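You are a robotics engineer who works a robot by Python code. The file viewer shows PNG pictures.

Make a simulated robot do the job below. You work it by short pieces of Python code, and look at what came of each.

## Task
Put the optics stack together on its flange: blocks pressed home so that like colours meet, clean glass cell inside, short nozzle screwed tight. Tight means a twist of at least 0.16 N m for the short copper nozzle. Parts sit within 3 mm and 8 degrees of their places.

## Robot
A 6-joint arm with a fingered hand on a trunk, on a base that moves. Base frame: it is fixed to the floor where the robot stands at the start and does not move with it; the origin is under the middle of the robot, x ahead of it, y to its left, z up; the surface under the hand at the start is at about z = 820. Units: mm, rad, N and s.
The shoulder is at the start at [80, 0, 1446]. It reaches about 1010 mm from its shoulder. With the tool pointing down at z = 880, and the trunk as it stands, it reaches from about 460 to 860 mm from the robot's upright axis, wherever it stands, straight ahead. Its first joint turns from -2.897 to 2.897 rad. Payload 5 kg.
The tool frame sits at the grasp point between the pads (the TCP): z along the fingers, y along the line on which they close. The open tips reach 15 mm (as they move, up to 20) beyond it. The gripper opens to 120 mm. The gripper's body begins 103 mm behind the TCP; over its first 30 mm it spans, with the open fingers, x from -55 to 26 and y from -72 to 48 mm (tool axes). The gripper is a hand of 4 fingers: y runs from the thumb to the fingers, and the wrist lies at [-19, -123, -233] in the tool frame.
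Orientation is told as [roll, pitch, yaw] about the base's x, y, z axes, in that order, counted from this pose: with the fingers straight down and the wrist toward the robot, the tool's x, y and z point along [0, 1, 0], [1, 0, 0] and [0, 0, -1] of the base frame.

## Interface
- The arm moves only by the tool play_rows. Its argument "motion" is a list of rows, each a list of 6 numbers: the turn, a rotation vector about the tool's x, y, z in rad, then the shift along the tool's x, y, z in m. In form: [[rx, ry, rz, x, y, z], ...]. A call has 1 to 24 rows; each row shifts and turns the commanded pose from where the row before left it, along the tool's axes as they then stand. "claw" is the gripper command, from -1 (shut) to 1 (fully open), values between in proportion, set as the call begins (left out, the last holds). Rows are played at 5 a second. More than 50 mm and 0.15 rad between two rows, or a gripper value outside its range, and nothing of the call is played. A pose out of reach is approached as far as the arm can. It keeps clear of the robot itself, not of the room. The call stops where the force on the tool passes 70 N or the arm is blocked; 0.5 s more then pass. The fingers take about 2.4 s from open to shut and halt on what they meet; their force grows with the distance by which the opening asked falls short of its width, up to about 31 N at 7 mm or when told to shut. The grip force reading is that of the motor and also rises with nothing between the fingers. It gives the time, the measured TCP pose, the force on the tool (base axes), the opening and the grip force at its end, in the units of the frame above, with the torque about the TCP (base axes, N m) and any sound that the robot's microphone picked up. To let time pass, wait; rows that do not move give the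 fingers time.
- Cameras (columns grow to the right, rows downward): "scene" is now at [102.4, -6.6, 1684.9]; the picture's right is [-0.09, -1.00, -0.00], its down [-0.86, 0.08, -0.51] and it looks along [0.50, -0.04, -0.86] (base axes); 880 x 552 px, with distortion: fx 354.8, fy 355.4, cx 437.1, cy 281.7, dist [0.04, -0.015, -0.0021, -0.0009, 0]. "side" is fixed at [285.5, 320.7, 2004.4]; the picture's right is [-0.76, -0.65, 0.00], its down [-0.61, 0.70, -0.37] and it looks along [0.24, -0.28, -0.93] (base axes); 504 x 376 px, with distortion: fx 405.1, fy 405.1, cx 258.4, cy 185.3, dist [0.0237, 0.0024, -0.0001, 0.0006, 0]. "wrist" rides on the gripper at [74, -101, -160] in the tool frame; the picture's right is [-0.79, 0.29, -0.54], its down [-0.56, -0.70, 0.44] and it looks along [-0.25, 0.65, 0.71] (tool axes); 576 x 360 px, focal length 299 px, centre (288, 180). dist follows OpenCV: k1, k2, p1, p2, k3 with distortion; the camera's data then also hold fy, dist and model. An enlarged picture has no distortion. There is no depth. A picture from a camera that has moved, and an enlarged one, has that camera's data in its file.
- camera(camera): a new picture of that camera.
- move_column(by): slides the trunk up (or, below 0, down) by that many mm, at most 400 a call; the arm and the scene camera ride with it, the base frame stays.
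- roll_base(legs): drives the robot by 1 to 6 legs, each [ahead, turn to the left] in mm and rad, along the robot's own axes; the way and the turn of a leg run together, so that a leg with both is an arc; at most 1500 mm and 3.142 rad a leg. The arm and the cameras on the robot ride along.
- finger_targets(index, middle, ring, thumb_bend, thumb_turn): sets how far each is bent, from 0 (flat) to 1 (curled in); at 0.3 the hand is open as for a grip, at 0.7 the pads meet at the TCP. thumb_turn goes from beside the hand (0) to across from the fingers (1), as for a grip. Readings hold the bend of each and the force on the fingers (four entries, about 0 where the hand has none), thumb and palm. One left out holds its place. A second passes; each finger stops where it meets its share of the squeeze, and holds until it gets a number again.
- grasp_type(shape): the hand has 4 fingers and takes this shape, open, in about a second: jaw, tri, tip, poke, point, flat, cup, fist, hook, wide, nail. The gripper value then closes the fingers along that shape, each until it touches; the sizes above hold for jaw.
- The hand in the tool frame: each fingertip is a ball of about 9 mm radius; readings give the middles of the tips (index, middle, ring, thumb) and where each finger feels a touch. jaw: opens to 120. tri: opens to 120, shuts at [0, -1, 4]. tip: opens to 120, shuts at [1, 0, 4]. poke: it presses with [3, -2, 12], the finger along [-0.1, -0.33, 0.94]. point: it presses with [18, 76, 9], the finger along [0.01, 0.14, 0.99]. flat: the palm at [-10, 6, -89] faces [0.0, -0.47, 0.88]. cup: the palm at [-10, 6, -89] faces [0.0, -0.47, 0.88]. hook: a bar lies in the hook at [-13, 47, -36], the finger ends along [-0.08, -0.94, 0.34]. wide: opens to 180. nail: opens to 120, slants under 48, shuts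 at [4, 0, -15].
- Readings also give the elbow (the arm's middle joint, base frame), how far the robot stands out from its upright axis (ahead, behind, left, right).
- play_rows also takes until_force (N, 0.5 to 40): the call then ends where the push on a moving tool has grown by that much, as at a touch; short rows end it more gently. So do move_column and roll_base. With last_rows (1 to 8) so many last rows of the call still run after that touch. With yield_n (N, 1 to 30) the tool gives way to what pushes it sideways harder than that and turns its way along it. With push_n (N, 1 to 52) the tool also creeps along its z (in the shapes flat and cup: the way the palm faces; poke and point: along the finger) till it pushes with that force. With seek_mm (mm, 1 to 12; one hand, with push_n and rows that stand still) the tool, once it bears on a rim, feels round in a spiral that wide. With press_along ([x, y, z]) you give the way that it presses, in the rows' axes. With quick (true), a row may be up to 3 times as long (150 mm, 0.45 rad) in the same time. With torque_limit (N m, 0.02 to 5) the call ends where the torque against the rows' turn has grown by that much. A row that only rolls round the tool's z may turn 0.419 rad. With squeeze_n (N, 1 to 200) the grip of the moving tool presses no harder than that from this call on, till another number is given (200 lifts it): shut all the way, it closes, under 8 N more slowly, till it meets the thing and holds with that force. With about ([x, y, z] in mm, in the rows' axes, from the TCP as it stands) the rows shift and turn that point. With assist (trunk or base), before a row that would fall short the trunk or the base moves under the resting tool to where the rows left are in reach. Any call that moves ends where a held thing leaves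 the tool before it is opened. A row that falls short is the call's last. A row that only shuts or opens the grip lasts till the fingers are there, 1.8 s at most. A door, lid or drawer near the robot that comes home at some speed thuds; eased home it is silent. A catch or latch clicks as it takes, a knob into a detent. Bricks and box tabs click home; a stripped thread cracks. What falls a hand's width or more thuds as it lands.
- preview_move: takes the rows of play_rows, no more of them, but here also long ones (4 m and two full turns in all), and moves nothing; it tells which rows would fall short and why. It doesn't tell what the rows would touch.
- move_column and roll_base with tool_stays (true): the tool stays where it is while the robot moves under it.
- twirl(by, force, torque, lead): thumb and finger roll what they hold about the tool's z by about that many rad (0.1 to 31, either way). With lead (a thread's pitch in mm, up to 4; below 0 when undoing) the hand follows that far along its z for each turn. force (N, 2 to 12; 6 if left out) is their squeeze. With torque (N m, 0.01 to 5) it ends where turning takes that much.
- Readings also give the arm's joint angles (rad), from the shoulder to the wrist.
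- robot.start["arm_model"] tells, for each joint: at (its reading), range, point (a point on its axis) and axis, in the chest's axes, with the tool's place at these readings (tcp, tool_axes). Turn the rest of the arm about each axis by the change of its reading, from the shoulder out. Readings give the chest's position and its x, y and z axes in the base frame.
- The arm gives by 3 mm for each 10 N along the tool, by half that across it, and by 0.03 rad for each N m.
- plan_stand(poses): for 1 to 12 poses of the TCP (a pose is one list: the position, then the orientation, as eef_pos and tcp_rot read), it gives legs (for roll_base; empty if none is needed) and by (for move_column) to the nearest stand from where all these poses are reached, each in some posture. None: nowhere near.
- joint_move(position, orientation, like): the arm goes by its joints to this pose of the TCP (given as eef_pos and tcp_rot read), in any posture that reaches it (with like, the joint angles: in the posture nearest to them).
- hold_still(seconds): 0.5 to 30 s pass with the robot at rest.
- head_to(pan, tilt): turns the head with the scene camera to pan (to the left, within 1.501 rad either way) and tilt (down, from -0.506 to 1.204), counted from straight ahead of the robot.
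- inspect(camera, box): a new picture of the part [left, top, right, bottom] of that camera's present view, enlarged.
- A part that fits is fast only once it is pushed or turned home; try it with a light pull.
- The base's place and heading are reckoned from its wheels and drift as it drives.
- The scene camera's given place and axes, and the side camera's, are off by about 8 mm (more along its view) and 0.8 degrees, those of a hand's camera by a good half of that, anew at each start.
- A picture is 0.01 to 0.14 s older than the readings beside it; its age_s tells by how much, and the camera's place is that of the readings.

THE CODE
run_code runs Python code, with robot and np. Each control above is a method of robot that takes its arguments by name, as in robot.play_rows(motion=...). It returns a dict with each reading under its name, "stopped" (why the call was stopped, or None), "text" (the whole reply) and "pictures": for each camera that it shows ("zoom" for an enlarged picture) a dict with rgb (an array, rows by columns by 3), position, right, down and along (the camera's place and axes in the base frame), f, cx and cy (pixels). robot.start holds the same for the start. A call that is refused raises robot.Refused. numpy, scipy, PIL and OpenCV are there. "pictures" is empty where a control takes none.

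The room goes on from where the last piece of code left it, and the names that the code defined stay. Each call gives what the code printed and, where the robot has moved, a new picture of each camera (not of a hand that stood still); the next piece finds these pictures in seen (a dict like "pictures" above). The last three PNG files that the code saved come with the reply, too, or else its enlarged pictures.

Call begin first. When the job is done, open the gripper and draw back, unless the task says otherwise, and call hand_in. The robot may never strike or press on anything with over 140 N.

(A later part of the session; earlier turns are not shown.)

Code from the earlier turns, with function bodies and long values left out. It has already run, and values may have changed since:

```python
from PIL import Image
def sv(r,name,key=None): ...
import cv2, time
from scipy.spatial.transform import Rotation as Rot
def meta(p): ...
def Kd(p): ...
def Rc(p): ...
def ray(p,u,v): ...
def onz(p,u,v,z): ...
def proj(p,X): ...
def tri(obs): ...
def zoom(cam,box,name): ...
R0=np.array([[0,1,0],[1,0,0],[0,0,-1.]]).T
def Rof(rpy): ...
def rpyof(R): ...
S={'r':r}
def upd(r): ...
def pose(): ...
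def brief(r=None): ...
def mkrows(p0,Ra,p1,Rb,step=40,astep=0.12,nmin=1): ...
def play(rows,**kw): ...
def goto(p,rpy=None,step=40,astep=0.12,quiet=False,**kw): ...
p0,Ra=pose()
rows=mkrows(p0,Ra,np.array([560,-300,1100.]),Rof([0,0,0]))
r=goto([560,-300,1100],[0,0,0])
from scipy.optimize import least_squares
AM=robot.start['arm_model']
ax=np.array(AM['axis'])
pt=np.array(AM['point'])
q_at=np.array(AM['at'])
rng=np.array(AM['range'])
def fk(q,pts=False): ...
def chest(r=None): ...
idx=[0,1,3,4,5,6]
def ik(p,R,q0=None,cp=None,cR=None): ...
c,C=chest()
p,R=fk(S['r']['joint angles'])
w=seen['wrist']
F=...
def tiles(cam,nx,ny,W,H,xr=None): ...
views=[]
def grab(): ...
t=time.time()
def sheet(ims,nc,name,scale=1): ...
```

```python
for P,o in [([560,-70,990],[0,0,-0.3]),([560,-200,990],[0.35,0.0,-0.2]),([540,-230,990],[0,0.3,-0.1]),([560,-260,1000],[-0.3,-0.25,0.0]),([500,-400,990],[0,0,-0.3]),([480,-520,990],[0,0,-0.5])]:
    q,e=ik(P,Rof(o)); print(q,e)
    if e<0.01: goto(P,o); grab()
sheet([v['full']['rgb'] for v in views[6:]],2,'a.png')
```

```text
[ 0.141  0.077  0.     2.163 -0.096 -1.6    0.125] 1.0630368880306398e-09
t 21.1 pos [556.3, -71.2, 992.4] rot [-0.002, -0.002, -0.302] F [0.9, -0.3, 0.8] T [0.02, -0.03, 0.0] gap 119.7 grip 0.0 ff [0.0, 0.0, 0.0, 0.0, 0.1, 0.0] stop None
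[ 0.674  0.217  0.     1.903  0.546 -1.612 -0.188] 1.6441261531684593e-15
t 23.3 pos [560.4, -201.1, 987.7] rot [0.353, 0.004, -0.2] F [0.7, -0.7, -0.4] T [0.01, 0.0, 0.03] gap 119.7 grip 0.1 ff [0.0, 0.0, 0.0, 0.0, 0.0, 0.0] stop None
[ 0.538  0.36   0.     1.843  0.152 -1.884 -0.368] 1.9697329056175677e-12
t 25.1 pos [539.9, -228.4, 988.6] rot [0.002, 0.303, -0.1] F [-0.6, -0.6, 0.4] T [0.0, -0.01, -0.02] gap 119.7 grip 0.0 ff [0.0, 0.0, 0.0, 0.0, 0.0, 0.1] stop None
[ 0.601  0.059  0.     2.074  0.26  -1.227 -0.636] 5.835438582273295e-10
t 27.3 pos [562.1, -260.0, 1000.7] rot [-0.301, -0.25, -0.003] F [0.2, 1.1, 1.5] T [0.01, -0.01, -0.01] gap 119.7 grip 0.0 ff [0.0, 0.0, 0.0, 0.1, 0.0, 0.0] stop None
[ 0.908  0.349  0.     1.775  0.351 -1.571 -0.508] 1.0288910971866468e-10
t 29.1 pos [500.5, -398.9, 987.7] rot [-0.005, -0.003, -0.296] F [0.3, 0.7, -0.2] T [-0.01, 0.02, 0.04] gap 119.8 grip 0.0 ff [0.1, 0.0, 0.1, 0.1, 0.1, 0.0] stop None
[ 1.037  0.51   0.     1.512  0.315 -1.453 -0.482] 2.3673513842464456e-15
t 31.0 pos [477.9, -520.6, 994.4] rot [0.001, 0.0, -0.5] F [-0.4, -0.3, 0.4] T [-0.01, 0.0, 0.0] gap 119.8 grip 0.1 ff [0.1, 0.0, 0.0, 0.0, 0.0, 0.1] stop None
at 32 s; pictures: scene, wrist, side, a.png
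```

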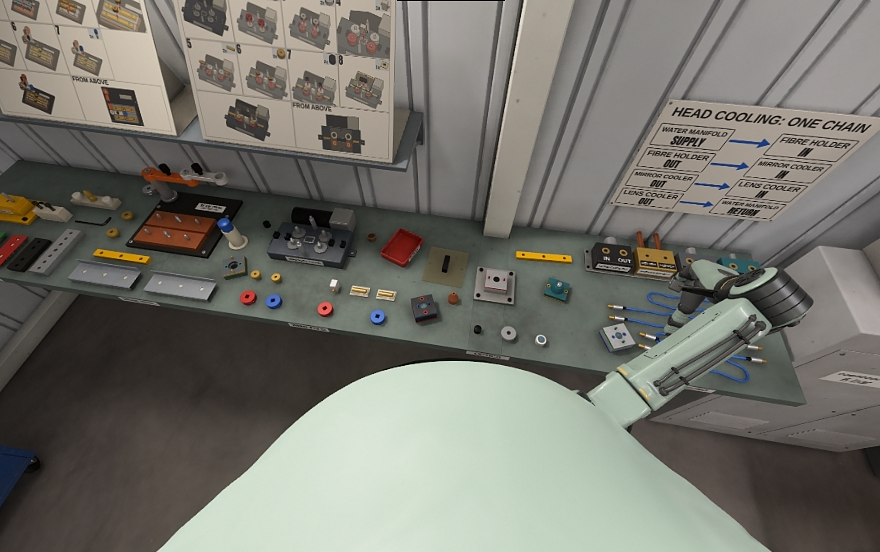

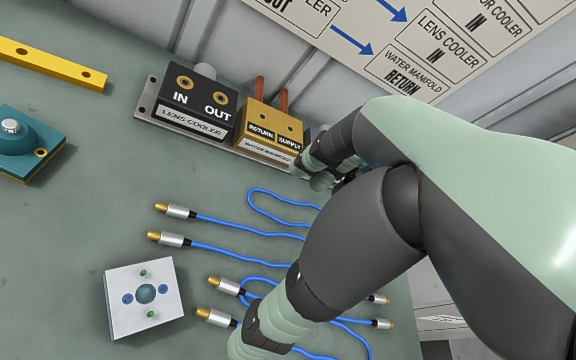

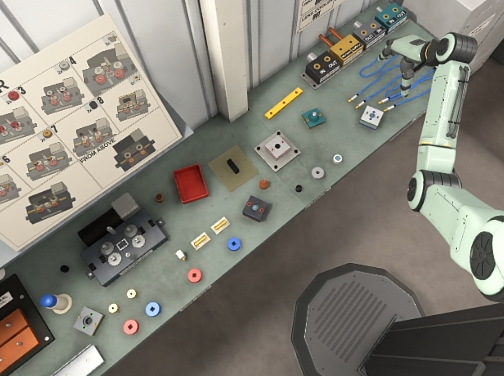

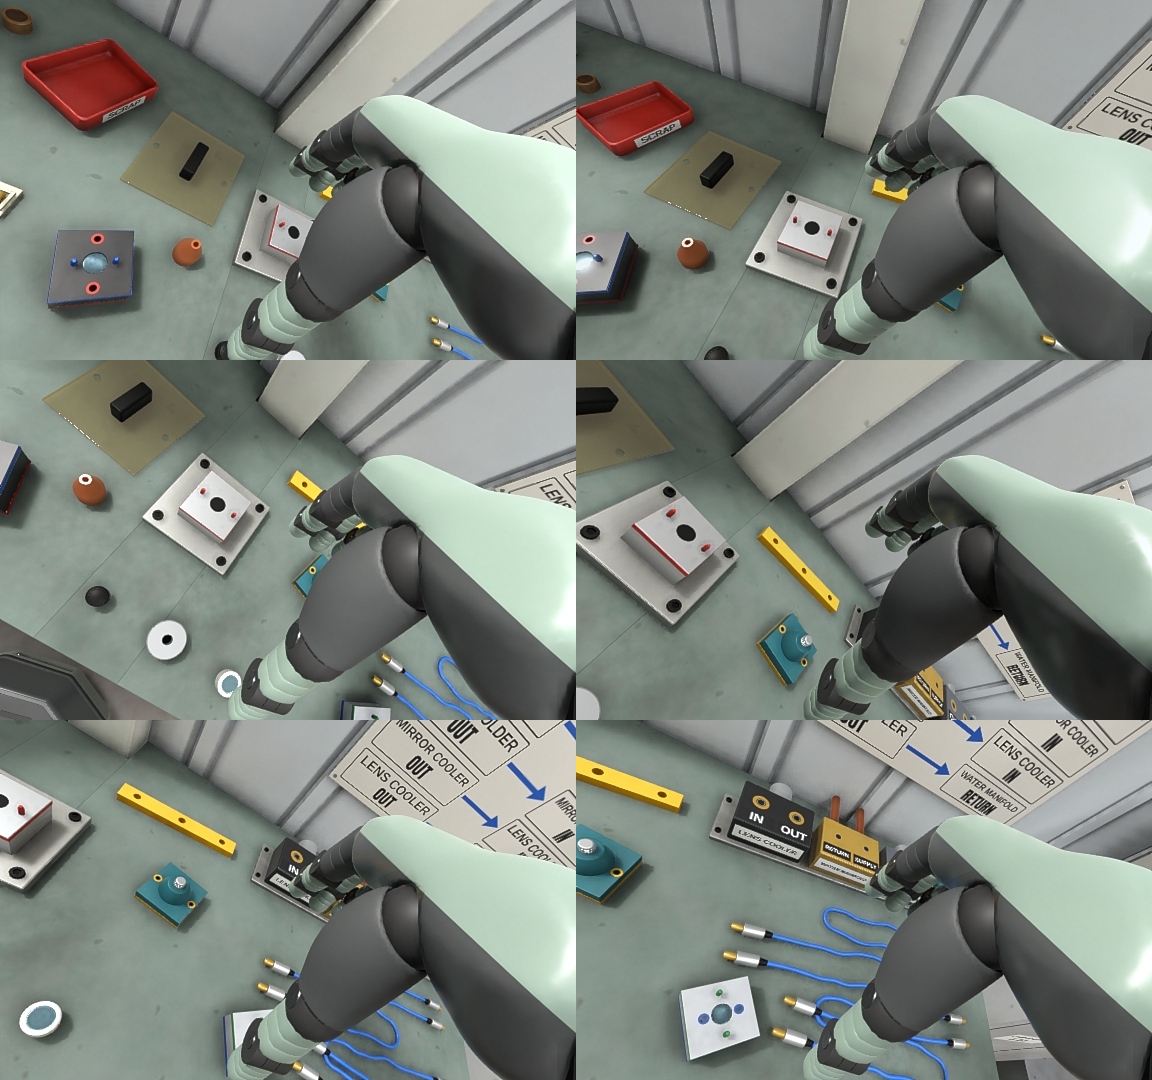

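```python
w=views[6]['full']
F['d1']=onz(w,97,238,855);F['d2']=onz(w,93,288,855);F['noz']=onz(w,197,244,855)
w=views[11]['full']
F['w1']=onz(w,128,299,850);F['w2']=onz(w,163,289,850)
w=views[10]['full'];F['cell']=onz(w,41,297,836)
sc={'r':{k:S['r'][k] for k in S['r'] if k!='pictures'},'full':robot.camera(camera='scene')['pictures']['scene'],'tiles':tiles('scene',2,2,880,552,(400,650,240,380))}
sdv={'r':None,'full':robot.camera(camera='side')['pictures']['side'],'tiles':tiles('side',3,3,504,376,(230,400,80,230))}
def besttile(v,X):
    best=None
    for t in v['tiles']:
        if (np.array(X)-t['position'])@t['along']<10: continue
        u=proj(t,X)[0];H,W=t['rgb'].shape[:2];m=min(u[0],u[1],W-u[0],H-u[1])
        if best is None or m>best[0]: best=(m,t)
    return best
def rect(p,X,half=14,res=8,yaw=0):
    n=int(2*half*res);g=(np.arange(n)-(n-1)/2)/res
    gx,gy=np.meshgrid(g,g) # picture right=-y, up=+x
    ex=np.array([np.cos(yaw),np.sin(yaw),0]);ey=np.array([-np.sin(yaw),np.cos(yaw),0])
    P=np.array(X,float)-gy.reshape(-1,1)*ex-gx.reshape(-1,1)*ey
    if 'dist' in p: uv=proj(p,P)
    else:
        Xc=(P-p['position'])@Rc(p);uv=Xc[:,:2]/Xc[:,2:]*p['f']+[p['cx'],p['cy']]
    uv=uv.reshape(n,n,2).astype(np.float32)
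    return cv2.remap(p['rgb'],uv[...,0],uv[...,1],cv2.INTER_CUBIC),P.reshape(n,n,3)
allv=views+[sc,sdv]
ims=[]
for v in allv:
    for k in F:
        m,t=besttile(v,F[k])
        ims.append(rect(t,F[k],18,2)[0] if m>5 else np.zeros((72,72,3),np.uint8))
sheet(ims,len(F),'a.png'); print(list(F))
```

```text
['b_a', 'b_b', 'b_c', 'b_d', 'fc', 'roll', 'y1', 'y2', 'y3', 't1', 't2', 'd1', 'd2', 'noz', 'w1', 'w2', 'cell']
at 32 s; pictures: a.png
```

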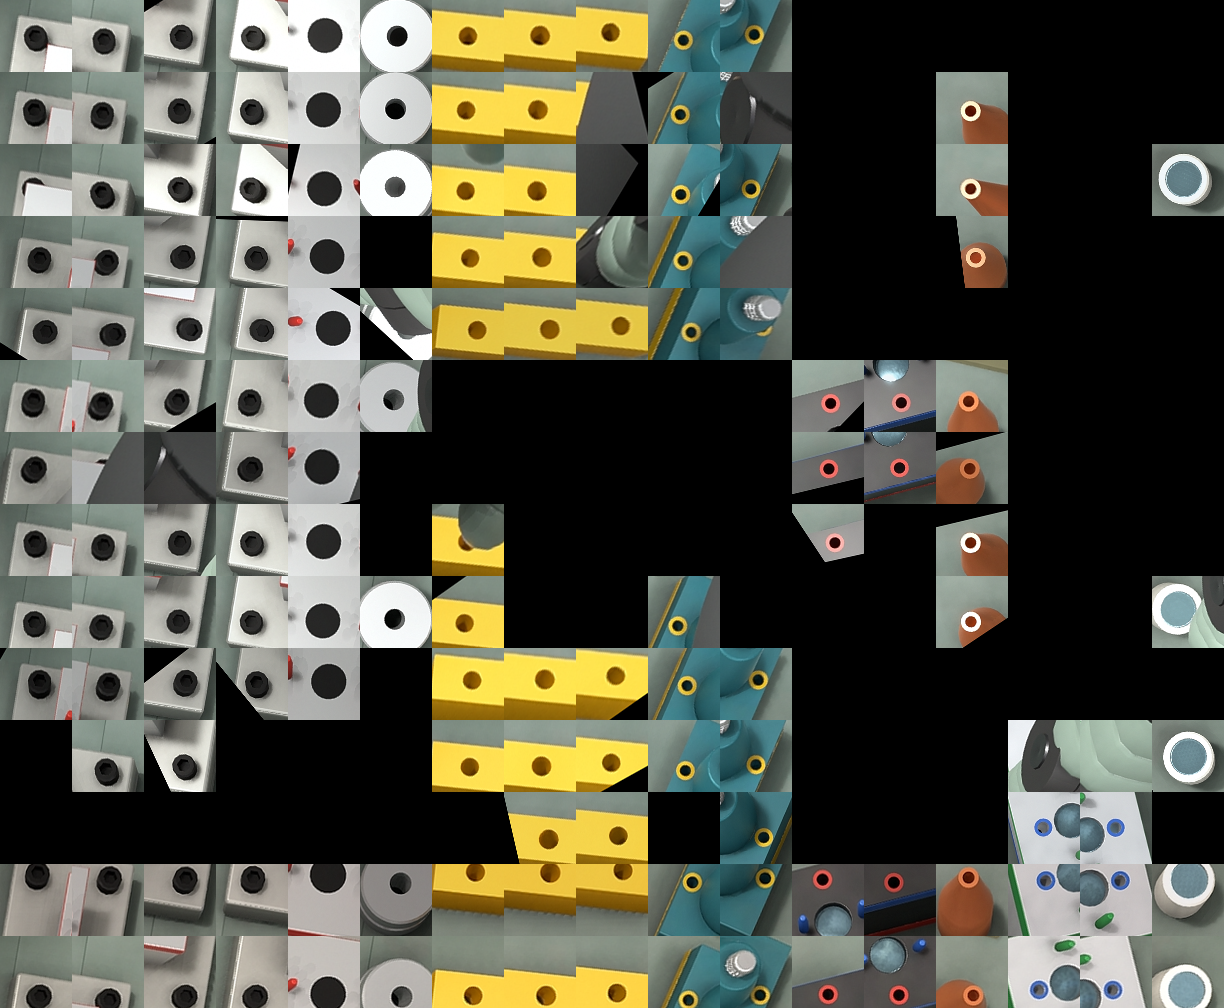

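```python
from scipy import ndimage as ndi
def circfit(img,r,res,rs=0.9,search=None):
    I=cv2.GaussianBlur(img.astype(np.float32),(0,0),0.25*res)
    gx=cv2.Sobel(I,cv2.CV_32F,1,0)/8;gy=cv2.Sobel(I,cv2.CV_32F,0,1)/8
    n=img.shape[0];R=r*res;m=int(R+4)
    yy,xx=np.mgrid[-m:m+1,-m:m+1];d=np.hypot(xx,yy)+1e-6;wk=np.exp(-(d-R)**2/(2*(0.3*res)**2));wk/=wk.sum()
    s=cv2.filter2D(gx,-1,(wk*xx/d).astype(np.float32))+cv2.filter2D(gy,-1,(wk*yy/d).astype(np.float32))
    s=np.linalg.norm(s,axis=2)
    Y,X=np.mgrid[:n,:n]
    s[np.hypot(X-n/2,Y-n/2)>(search*res if search else n/2-R*0.8)]=0
    cy,cx=np.unravel_index(s.argmax(),s.shape);c=np.array([cx,cy],float)
    th=np.linspace(0,2*np.pi,72,endpoint=False);U=np.c_[np.cos(th),np.sin(th)]
    for it in range(3):
        rr=np.arange(R-rs*res,R+rs*res,0.25)
        P=c+U[:,None,:]*rr[None,:,None]
        prof=np.stack([ndi.map_coordinates(I[...,k],[P[...,1],P[...,0]],order=1,mode='nearest') for k in range(3)],-1)
        g=np.gradient(prof,axis=1);mg=g.mean(0);dirv=mg[np.linalg.norm(mg,axis=1).argmax()];dirv/=np.linalg.norm(dirv)+1e-9
        g=np.clip(g@dirv,0,None)**4+1e-12
        re=(g*rr).sum(1)/g.sum(1);E=c+U*re[:,None]
        f=least_squares(lambda x:np.linalg.norm(E-x[:2],axis=1)-x[2],[*c,R],loss='soft_l1',f_scale=0.05*res)
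        c=f.x[:2];R=f.x[2]
    return c,R/res,np.sqrt(np.mean(f.fun**2))/res,s.max()
def detect(t,X,r,half=24,res=8,search=None,rs=0.9):
    img,P=rect(t,X,half,res)
    c,R,e,sm=circfit(img,r,res,rs=rs,search=search)
    Xd=np.array([ndi.map_coordinates(P[...,k],[[c[1]],[c[0]]],order=1,mode='nearest')[0] for k in range(3)])
    vis=img.copy();cv2.circle(vis,(int(c[0]*16),int(c[1]*16)),int(R*res*16),(255,0,255),1,cv2.LINE_AA,4)
    return Xd,R,e,vis
RAD={'fc':8.8,'roll':5,'y1':4.5,'y2':4.5,'y3':4.5,'t1':4.7,'t2':4.7,'d1':4.7,'d2':4.7,'noz':2.7,'w1':4.7,'w2':4.7,'cell':9.5}
obs=[];ims=[]
for i,v in enumerate(allv):
    for k in RAD:
        m,t=besttile(v,F[k]);vis=np.zeros((96,96,3),np.uint8)
        if m>10:
            Xd,R,e,vi=detect(t,F[k],RAD[k],search=6 if i<len(views) else 15)
            ok=e<0.13 and abs(R-RAD[k])<0.6
            if ok:
                obs.append((i,k,t,proj(t,Xd)[0]));vis=cv2.resize(vi,(96,96),interpolation=cv2.INTER_AREA)
                cv2.putText(vis,'%.2f'%R,(2,12),0,0.4,(255,0,255))
        ims.append(vis)
sheet(ims,len(RAD),'a.png');print(len(obs))
```

```text
87
at 32 s; pictures: a.png
```

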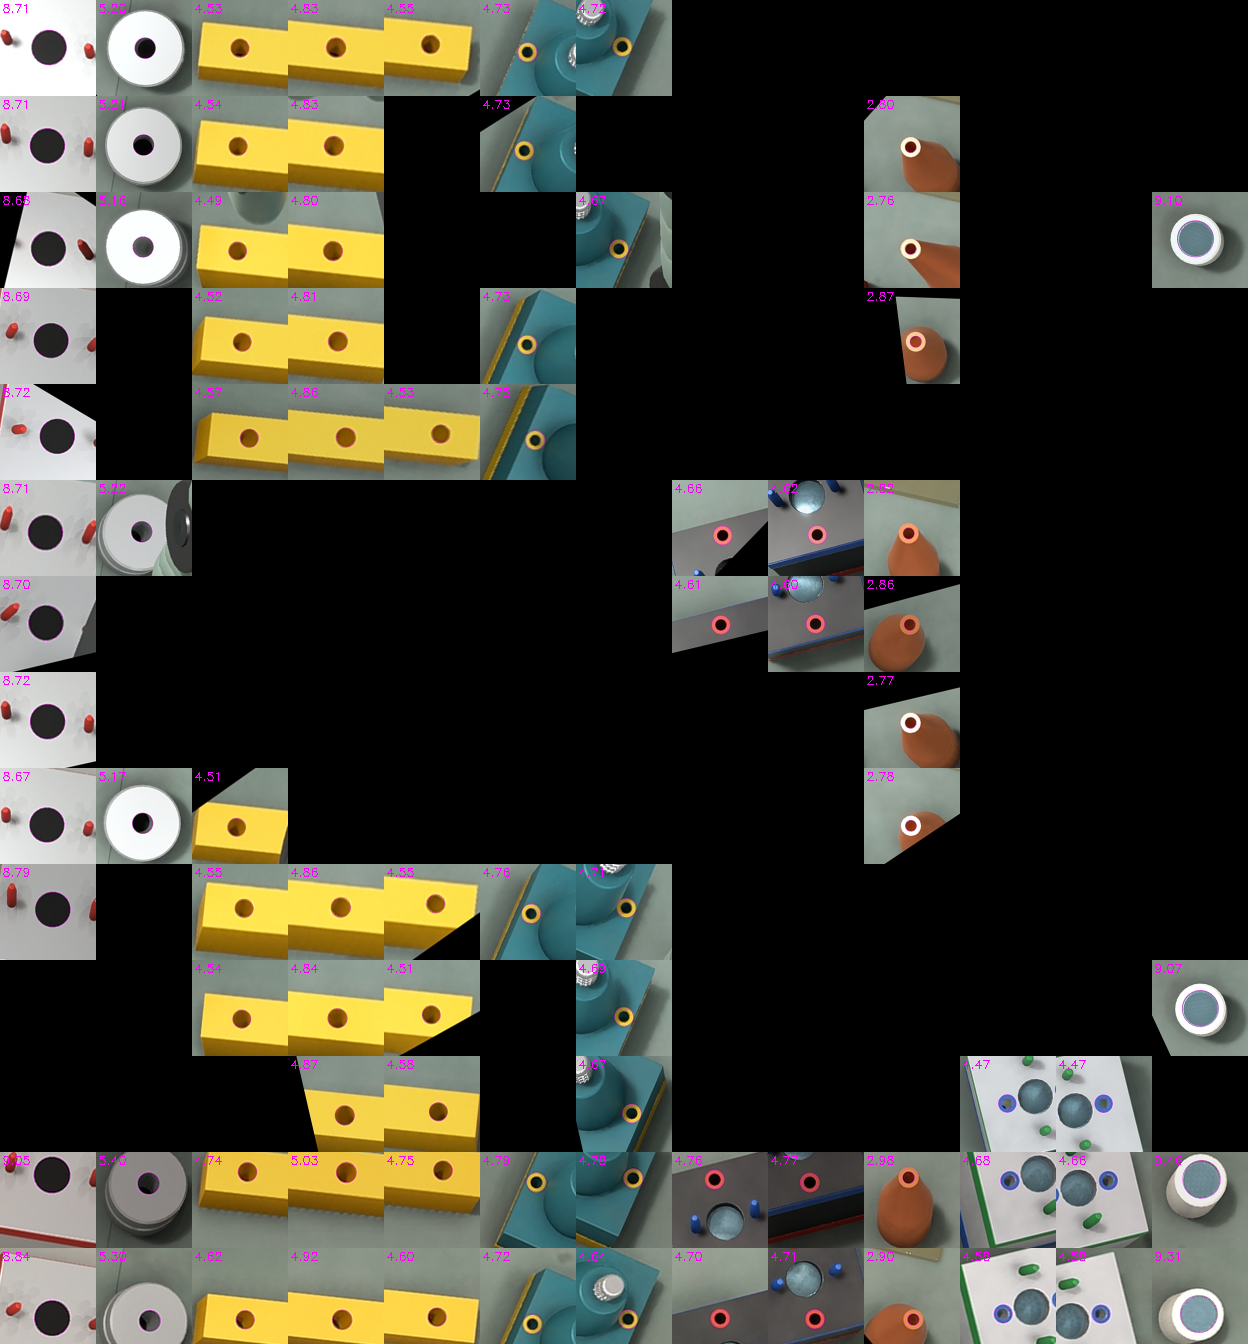

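```python
def corr(p,x):
    q=dict(p);R=Rc(p);R2=R@Rot.from_rotvec(x[:3]).as_matrix()
    q['position']=np.array(p['position'])+R@x[3:6];q['right'],q['down'],q['along']=R2.T
    return q
def pj(p,X):
    Xc=(np.array(X)-p['position'])@Rc(p);return Xc[...,:2]/Xc[...,2:]*p['f']+[p['cx'],p['cy']]
keys=list(RAD);nv=len(views)
def unpack(x): return x[:6],x[6:12],x[12:18],x[18:18+6*nv].reshape(nv,6),x[18+6*nv:].reshape(-1,3)
def res(x,sp=0.3,sr=0.0007):
    cw,cs,cd,dv,P=unpack(x);out=[]
    for i,k,t,uv in obs:
        c=cw+dv[i] if i<nv else (cs if i==nv else cd)
        q=corr(t,c);X=P[keys.index(k)]
        out+=list((pj(q,X)-uv)/t['f']*np.linalg.norm(X-q['position'])/0.08)
    out+=list(cw/([.006]*3+[4]*3))+list(cs/([.012]*3+[8,8,20]))+list(cd/([.012]*3+[8,8,20]))+list((dv/([sr]*3+[sp]*3)).ravel())
    return np.array(out)
x0=np.r_[np.zeros(18+6*nv),np.array([F[k] for k in keys]).ravel()]
s=least_squares(res,x0,x_scale='jac')
cw,cs,cd,dv,P=unpack(s.x)
cov=np.linalg.inv(s.jac.T@s.jac);sg=np.sqrt(np.diag(cov))
np.set_printoptions(precision=4)
print('wrist',cw,sg[:6]);print('scene',cs,sg[6:12]);print('side',cd,sg[12:18]);print(dv)
print('rms mm',np.sqrt(np.mean(s.fun[:2*len(obs)]**2))*0.08)
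np.set_printoptions(precision=2)
for j,k in enumerate(keys): print(k,P[j],sg[18+6*nv+3*j:][:3]);F[k]=P[j]
```

```text
wrist [-0.0105 -0.0011  0.0036  3.1304 -1.9301 -8.6216] [0.0009 0.0007 0.0008 0.4277 0.4049 0.5138]
scene [-0.0078  0.0071  0.0026 -5.6993  4.8794  5.3405] [0.001  0.0009 0.0008 0.8766 1.031  0.9349]
side [ 0.0007 -0.0032  0.005  -2.2451 -2.8512 -3.907 ] [0.0011 0.0011 0.0008 1.3443 1.3543 1.3082]
[[-0.0006 -0.0005 -0.0002 -0.2812  0.4535  0.1414]
 [-0.0008 -0.0005 -0.0003  0.0368  0.4929 -0.3942]
 [ 0.0014  0.0003 -0.0001  0.211  -0.7327 -0.3173]
 [ 0.0005  0.0004 -0.0006  0.4232 -0.2026 -0.0724]
 [-0.0004 -0.0006 -0.0001 -0.3695  0.2137 -0.1014]
 [ 0.0009 -0.0002 -0.0006 -0.04   -0.2656  0.3316]
 [-0.0009  0.0002  0.0003  0.0983  0.3734  0.0093]
 [ 0.0007 -0.0007  0.0009 -0.4845 -0.4237  0.1758]
 [ 0.0005  0.0006 -0.0001  0.2793 -0.184  -0.0539]
 [-0.0015 -0.0008 -0.0002 -0.5398  0.5413 -0.2521]
 [ 0.      0.0016  0.0009  0.5165 -0.4074  0.5852]
 [-0.      0.      0.      0.1676  0.1303 -0.1004]]
rms mm 0.0272028474059608
fc [ 630.75 -164.17  861.04] [0.31 0.29 0.63]
roll [ 482.31 -185.04  836.61] [0.32 0.31 0.64]
y1 [ 734.73 -257.94  832.75] [0.34 0.3  0.67]
y2 [ 728.05 -317.58  832.68] [0.34 0.31 0.68]
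y3 [ 721.37 -377.22  832.61] [0.36 0.33 0.69]
t1 [ 624.9  -312.99  836.75] [0.32 0.29 0.66]
t2 [ 605.21 -356.83  836.9 ] [0.32 0.3  0.66]
d1 [573.6  40.1 855.1] [0.39 0.38 0.67]
d2 [532.86  29.75 855.02] [0.38 0.38 0.67]
noz [587.48 -45.53 858.97] [0.34 0.33 0.64]
w1 [ 465.18 -443.97  848.47] [0.36 0.35 0.73]
w2 [ 472.21 -473.18  848.34] [0.37 0.38 0.76]
cell [ 463.9  -266.02  836.63] [0.32 0.31 0.65]
at 32 s; pictures: none, as the robot has not moved
```

```python
CAL={'wrist':cw.copy(),'scene':cs.copy(),'side':cd.copy()}
def look(cam,X,half=45):
    # sharp, corrected picture round the point X
    full=robot.camera(camera=cam)['pictures'][cam];fc_=corr(full,CAL[cam])
    X=np.array(X,float);u=proj(fc_,X)[0];d=(X-fc_['position'])@fc_['along'];H,W=full['rgb'].shape[:2]
    c=np.array([[a,b,cc] for a in(-1,1) for b in(-1,1) for cc in(-.5,.5)])*half+X;uv=proj(fc_,c)
    b=[max(0,uv[:,0].min()),max(0,uv[:,1].min()),min(W,uv[:,0].max()),min(H,uv[:,1].max())]
    z=robot.inspect(camera=cam,box=[int(round(x)) for x in b])['pictures']['zoom']
    return corr(z,CAL[cam])
def grid(img,half,res,step=10):
    img=img.copy();n=img.shape[0]
    for g in np.arange(-(half//step)*step,half+.1,step):
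        c=int(round((n-1)/2+g*res));col=(255,0,255) if g==0 else (255,255,0)
        if 0<=c<n:
            img[c,::4]=col;img[::4,c]=col
    return img
Pfl=F['fc'].copy();Pd=(F['d1']+F['d2'])/2;Pw=(F['w1']+F['w2'])/2;Pt=(F['t1']+F['t2'])/2
def ang(a,b): return np.arctan2(*(a-b)[1::-1])
print('dark',Pd,ang(F['d1'],F['d2']),np.linalg.norm(F['d1']-F['d2']))
print('white',Pw,ang(F['w1'],F['w2']),np.linalg.norm(F['w1']-F['w2']))
print('teal',Pt,ang(F['t1'],F['t2']),np.linalg.norm(F['t1']-F['t2']))
ims=[];L={}
for cam in ['scene','side']:
    for nm,X,yw in [('fl',Pfl,-0.165),('d',Pd,ang(F['d1'],F['d2'])),('w',Pw,ang(F['w1'],F['w2'])-np.pi/2),('t',Pt,ang(F['t1'],F['t2'])-np.pi/2)]:
        z=look(cam,X);L[cam,nm]=z;ims.append(grid(rect(z,X,42,4.5,yw)[0],42,4.5))
sheet(ims,4,'a.png')
```

```text
dark [553.23  34.92 855.06] 0.2487892571137271 42.030858733113234
white [ 468.7  -458.58  848.41] 1.8071250701617978 30.054934113503148
teal [ 615.06 -334.91  836.82] 1.1487947011597694 48.06163655417268
at 32 s; pictures: a.png
```

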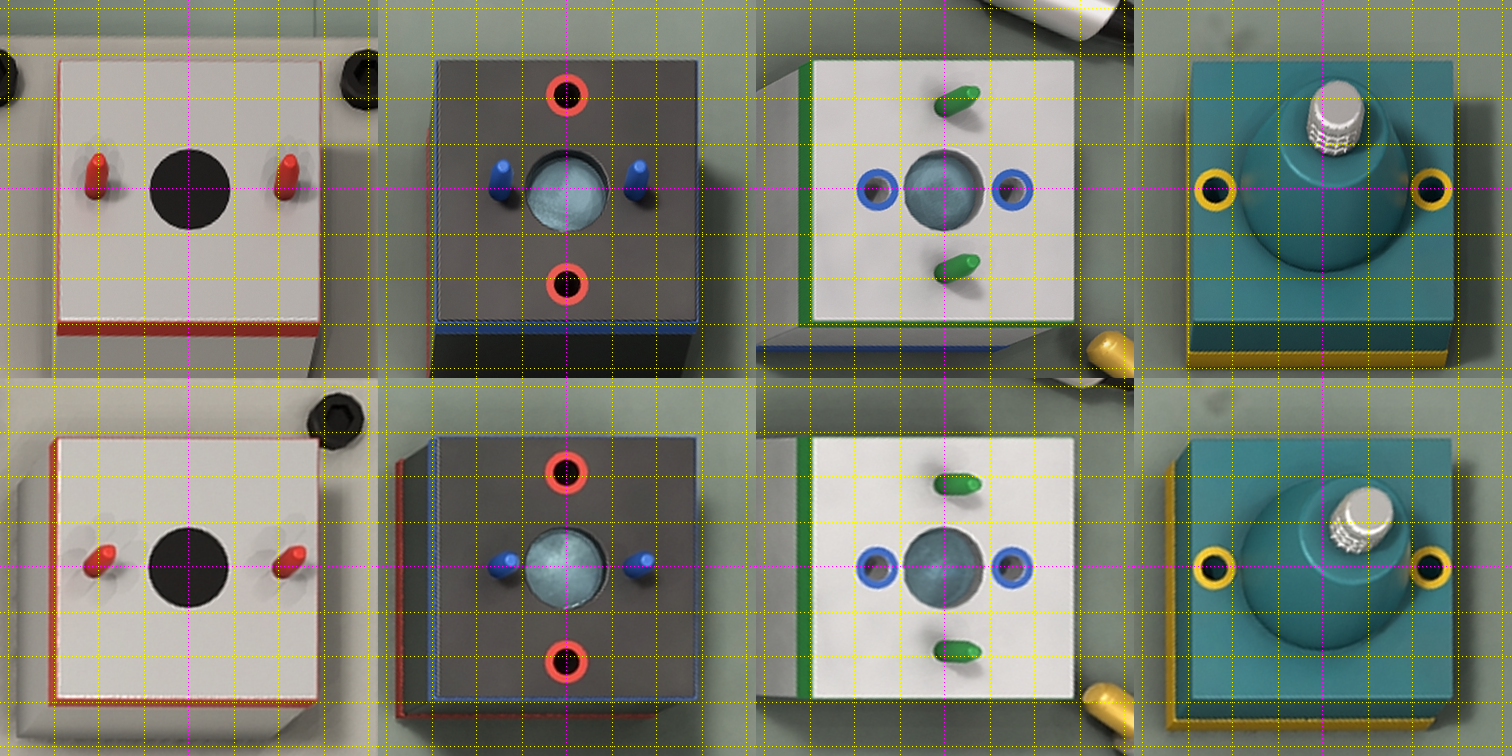

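```python
goto([520,-300,1020],[0,0,0.25])
r=upd(robot.grasp_type(shape='tri'));print(r['finger_gap'],r['fingertips'],r['bend'])
Z=[0,0,0,0,0,0]
ims=[]
for c in [0.6,0.35,0.0,-0.3,-0.6]:
    r=upd(robot.play_rows(motion=[Z]*4,claw=c));print(c,r['finger_gap'],r['fingertips'],r['bend'])
    ims.append(r['pictures']['wrist']['rgb'])
r=upd(robot.play_rows(motion=[Z]*6,claw=0.4));print(r['finger_gap'],r['fingertips'])
sheet(ims[1:],2,'a.png')
z=look('side',pose()[0]+[0,0,50],130);Image.fromarray(z['rgb']).save('b.png')
```

```text
t 33.4 pos [518.8, -300.5, 1019.9] rot [0.002, 0.005, 0.253] F [-0.6, -0.1, 0.1] T [0.0, 0.01, -0.04] gap 119.8 grip 0.0 ff [0.0, 0.1, 0.1, 0.0, 0.0, 0.0] stop None
118.4 [[10.8, 67.6, 3.4], [-10.7, 68.5, 5.3], [-32.3, -8.6, -62.9], [0.2, -70.1, 2.4]] [0.31, 0.3, 0.94, 0.3, 0.97]
0.6 98.0 [[11.3, 57.2, 5.4], [-10.9, 57.8, 5.6], [-32.9, -7.4, -65.0], [0.3, -58.0, 4.2]] [0.38, 0.38, 0.95, 0.37, 0.98]
Traceback (most recent call last):
  File "code15", line 8, in <module>
    ims.append(r['pictures']['wrist']['rgb'])
               ~~~~~~~~~~~~~^^^^^^^^^
KeyError: 'wrist'
at 36 s; pictures: scene, wrist, side
```

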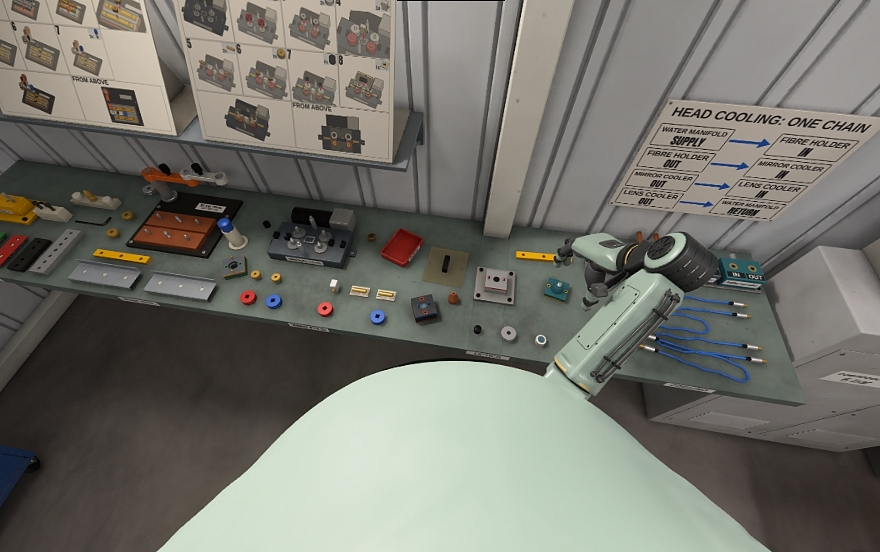

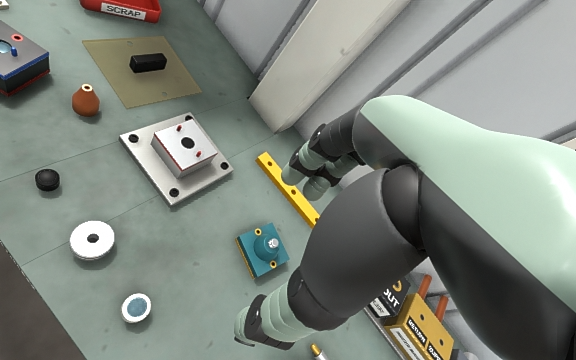

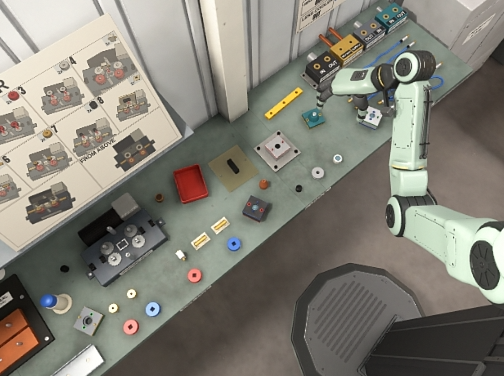

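```python
def cam(c): return corr(robot.camera(camera=c)['pictures'][c],CAL[c])
ims=[]
for c in [0.35,0.0,-0.3,-0.6]:
    r=upd(robot.play_rows(motion=[Z]*4,claw=c));print(c,r['finger_gap'],r['fingertips'],r['bend'],r['eef_pos'],r['tcp_rot'])
    ims.append(cam('wrist')['rgb'])
r=upd(robot.play_rows(motion=[Z]*6,claw=0.4));print(r['finger_gap'],r['fingertips'])
sheet(ims,2,'a.png')
z=look('side',pose()[0]+[0,0,50],100);Image.fromarray(z['rgb']).save('b.png')
```

```text
0.35 82.5 [[10.7, 48.8, 4.5], [-11.0, 49.2, 5.0], [-33.4, -7.9, -66.3], [0.2, -50.3, 3.6]] [0.43, 0.43, 0.95, 0.42, 0.99] [519.7, -300.0, 1019.2] [0.005, 0.006, 0.249]
0.0 59.9 [[11.4, 39.4, 5.2], [-10.6, 39.4, 4.5], [-33.2, -7.8, -65.6], [0.0, -40.0, 3.7]] [0.5, 0.5, 0.95, 0.51, 1.0] [519.7, -300.0, 1019.3] [0.005, 0.006, 0.249]
-0.3 41.3 [[10.7, 30.0, 4.5], [-11.3, 29.9, 3.8], [-33.2, -7.8, -65.6], [0.5, -30.8, 2.9]] [0.56, 0.56, 0.95, 0.57, 1.0] [519.7, -300.0, 1019.3] [0.005, 0.006, 0.249]
-0.6 24.8 [[11.1, 20.5, 5.0], [-11.4, 21.0, 5.0], [-33.1, -8.5, -66.0], [-0.9, -22.1, 2.5]] [0.62, 0.62, 0.95, 0.61, 1.0] [519.7, -300.0, 1019.2] [0.005, 0.006, 0.249]
81.5 [[10.7, 50.4, 5.0], [-11.0, 51.2, 4.3], [-33.1, -8.5, -66.0], [-0.7, -52.1, 3.1]]
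at 46 s; pictures: scene, wrist, side, a.png, b.png
```

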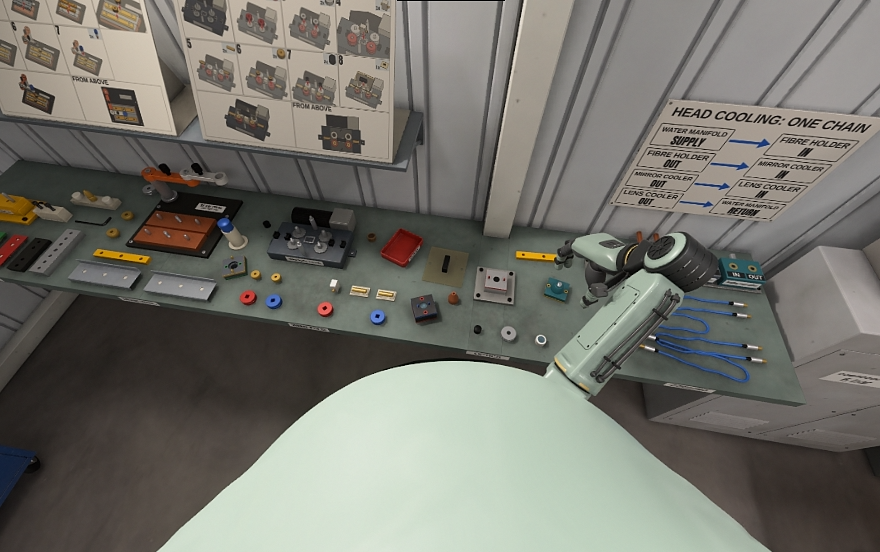

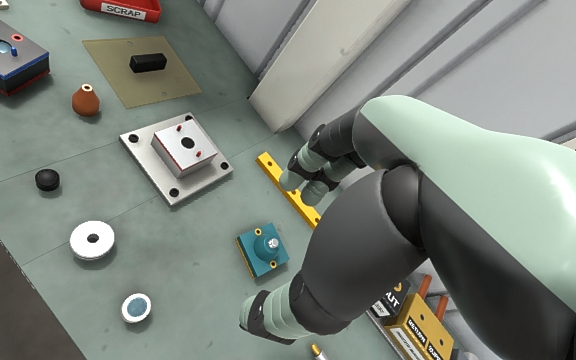

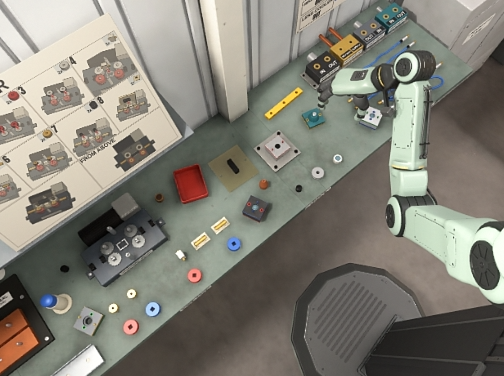

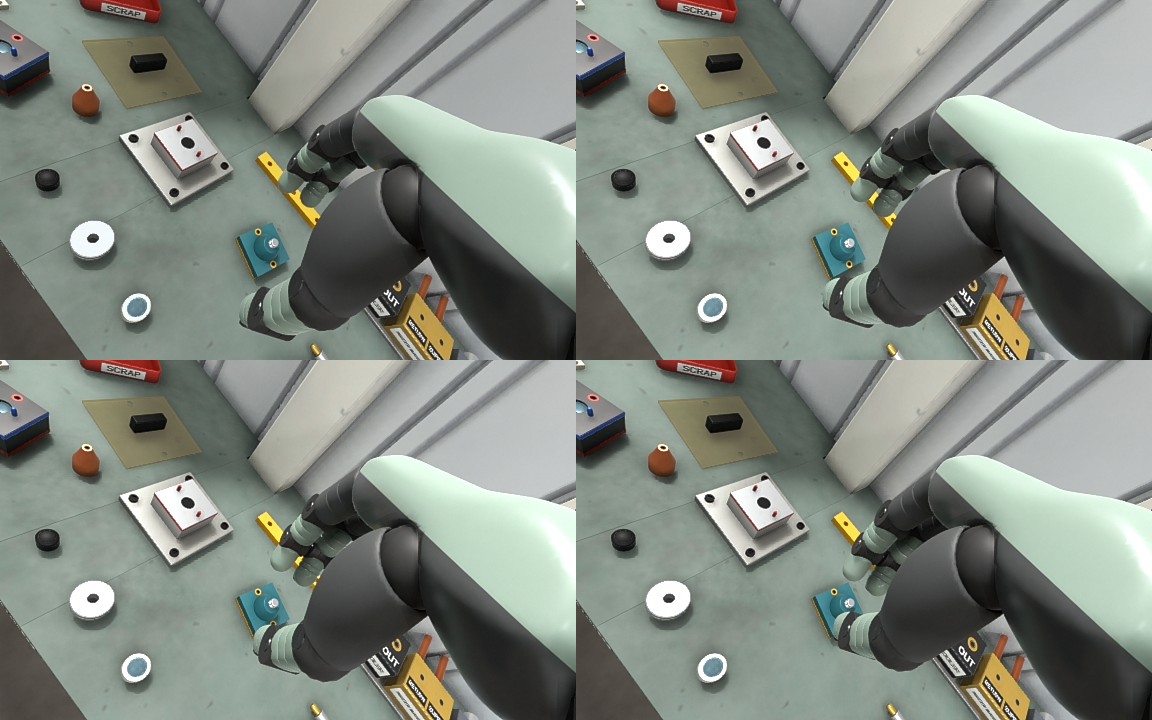

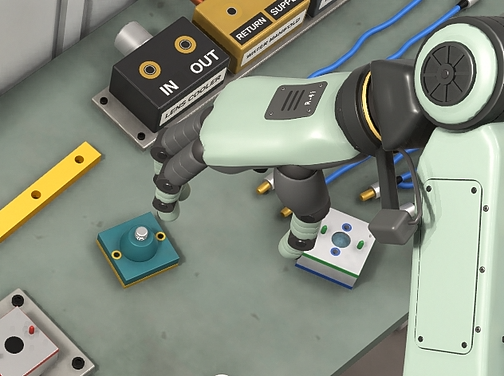

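```python
def settle(p,rpy,n=2,**kw):
    for i in range(n):
        r=goto(p,rpy,quiet=True,**kw)
        if r['stopped']: break
        p1,R1=pose()
        if np.linalg.norm(p1-p)<1.2 and np.linalg.norm(Rot.from_matrix(R1.T@Rof(rpy)).as_rotvec())<0.007: break
    brief(r);return r
yd=ang(F['d1'],F['d2'])
goto([Pd[0],Pd[1],980],[0,0,yd])
settle(np.array([Pd[0],Pd[1],890]),[0,0,yd])
def tipsw():
    p,R=pose();return np.array(S['r']['fingertips'])@R.T+p
print(tipsw())
def shots(X,half=60,cams=('wrist','scene','side')):
    out={}
    for c,n in zip(cams,'abc'):
        out[c]=look(c,X,half);Image.fromarray(out[c]['rgb']).save(n+'.png')
    return out
zz=shots(Pd+[0,0,10],70)
for k in ['d1','d2']:
    print(k,detect(zz['wrist'],F[k],4.7,search=5)[:3],F[k])
```

```text
t 48.0 pos [552.1, 33.3, 976.4] rot [-0.002, -0.002, 0.249] F [0.0, -1.3, -0.2] T [-0.01, -0.03, 0.01] gap 81.5 grip 0.0 ff [0.0, 0.0, 0.0, 0.0, 0.0, 0.0] stop None
t 49.7 pos [553.4, 33.9, 890.8] rot [0.0, -0.002, 0.249] F [0.6, -0.6, 0.4] T [-0.02, 0.0, 0.0] gap 81.7 grip 0.0 ff [0.0, 0.1, 0.0, 0.0, 0.1, 0.0] stop None
[[599.62  56.69 885.9 ]
 [605.74  35.86 886.6 ]
 [553.19  -0.31 956.78]
 [503.09  20.38 887.6 ]]
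d1 (array([576.08,  41.79, 855.1 ]), np.float64(4.771623609447084), np.float64(0.43038555412260077)) [573.6  40.1 855.1]
d2 (array([535.95,  27.94, 855.02]), np.float64(4.875604285600196), np.float64(0.4049507964528317)) [532.86  29.75 855.02]
at 50 s; pictures: scene, wrist, side, a.png, b.png, c.png
```

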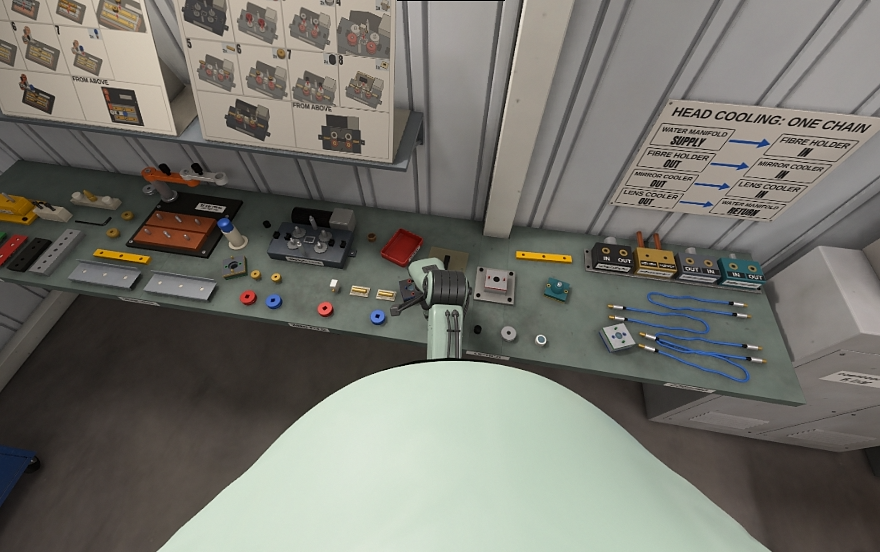

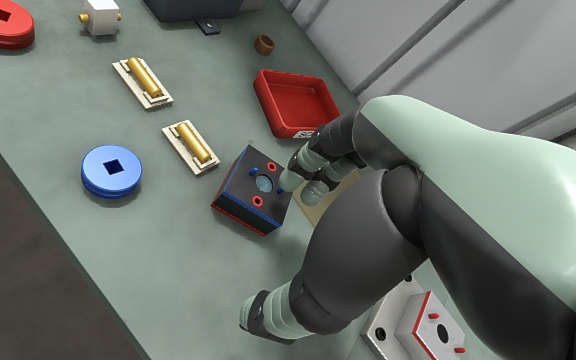

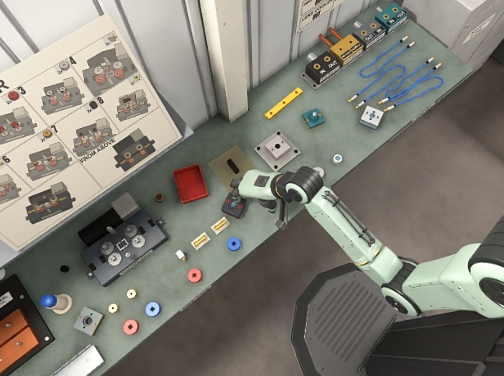

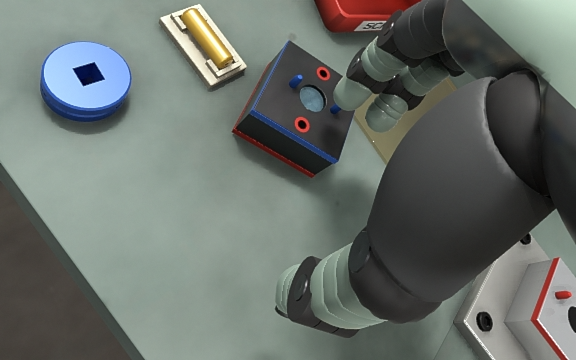

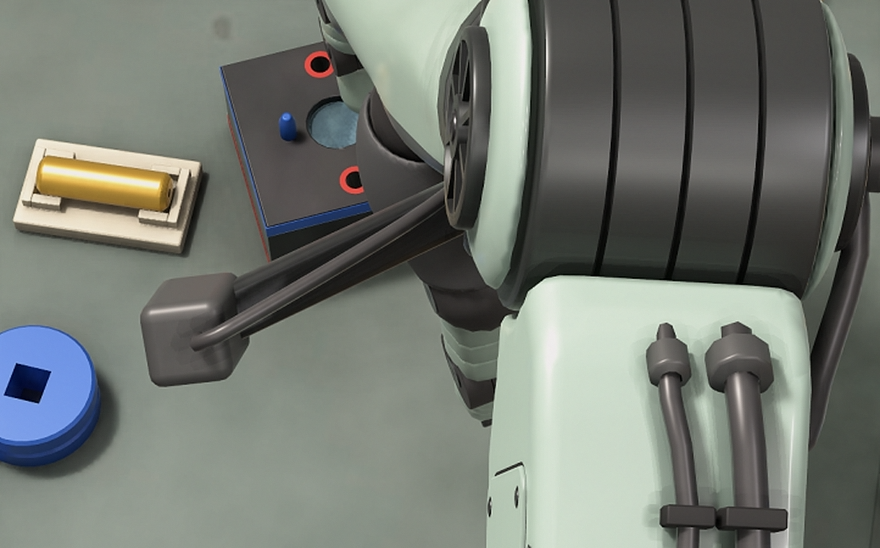

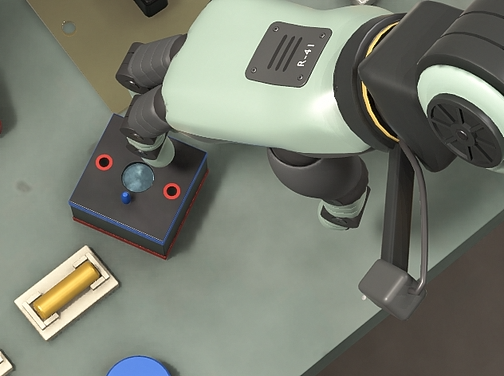

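```python
a=tri([(zz['wrist'],323,73),(zz['scene'],319,64),(zz['side'],103,162)]);b=tri([(zz['wrist'],302,124),(zz['scene'],354,180),(zz['side'],171,191)])
print(a,b);print((a[0]+b[0])/2,ang(a[0],b[0]),np.linalg.norm(a[0]-b[0]))
print(S['r']['text'])
```

```text
(array([630.11,  74.99, 852.65]), [np.float64(0.3499890531790182), np.float64(0.36830934316537306), np.float64(0.23733449931237666)]) (array([589.43,  63.11, 852.74]), [np.float64(0.446465220841842), np.float64(0.4381308907151094), np.float64(0.2676508621887438)])
[609.77  69.05 852.7 ] 0.28411769951776944 42.372781660567064
clock: 49.7
eef_pos: [553.4, 33.9, 890.8]
tcp_rot: [0.0, -0.002, 0.249]
contact_force: [0.6, -0.6, 0.4]
torque: [-0.02, 0.0, 0.0]
finger_gap: 81.7
grip_force: 0.0
shape: tri
bend: [0.42, 0.42, 0.95, 0.44, 0.99]
finger forces: [0.0, 0.1, 0.0, 0.0, 0.1, 0.0]
fingertips: [[10.7, 50.4, 5.0], [-11.0, 51.2, 4.3], [-33.1, -8.5, -66.0], [-0.7, -52.1, 3.1]]
joint angles: [0.042, -0.026, 0.0, 1.965, 0.18, -1.316, -0.279]
elbow: [112.1, -1.5, 1037.9]
joints allow a turn about the tool's z of: [1.745, -1.571]
trunk travel left (down, up): [-725.0, 115.0]
robot x, y, heading: [-2.8, 0.4, 0.001]
stands out: [643.0, 296.0, 338.0, 338.0]
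chest position: [-0.0, -0.2, 1445.5]
chest axes: [[1.0, 0.0, 0.0001], [0.0, 1.0, 0.0001], [-0.0001, -0.0001, 1.0]]
head pan, tilt: [0.0, 0.998]
at 50 s; pictures: none, as the robot has not moved
```

```python
goto([553,34,990],[0,0,yd])
goto([540,-100,1000],[0,0,0.1]); v1=cam('wrist'); zw1=look('wrist',[610,69,850],50)
goto([500,-450,1020],[0,0,0.0])
s_now=cam('scene');sd_now=cam('side')
z=zoom('scene',[340,220,580,370],'a.png')
d=np.abs(s_now['rgb'].astype(int)-sc['full']['rgb'].astype(int)).sum(2)
d2=np.abs(sd_now['rgb'].astype(int)-sdv['full']['rgb'].astype(int)).sum(2)
Image.fromarray(np.clip(d2*2,0,255).astype(np.uint8)).resize((1008,752)).save('b.png')
Image.fromarray(zw1['rgb']).save('c.png')
```

```text
t 50.8 pos [553.0, 33.5, 993.8] rot [-0.002, -0.004, 0.249] F [-0.1, 0.0, -0.1] T [0.01, 0.02, 0.03] gap 81.7 grip 0.0 ff [0.1, 0.0, 0.0, 0.0, 0.0, 0.0] stop None
t 52.2 pos [543.4, -97.8, 1000.9] rot [0.002, 0.007, 0.103] F [-0.4, 1.2, 0.4] T [-0.05, 0.01, 0.02] gap 81.7 grip 0.1 ff [0.0, 0.1, 0.0, 0.0, 0.0, 0.0] stop None
t 54.5 pos [497.9, -453.3, 1020.7] rot [0.003, -0.007, 0.002] F [-0.5, -0.4, 0.2] T [0.03, -0.01, -0.03] gap 81.7 grip 0.0 ff [0.1, 0.1, 0.0, 0.0, 0.0, 0.0] stop None
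at 55 s; pictures: scene, wrist, side, a.png, b.png, c.png
```

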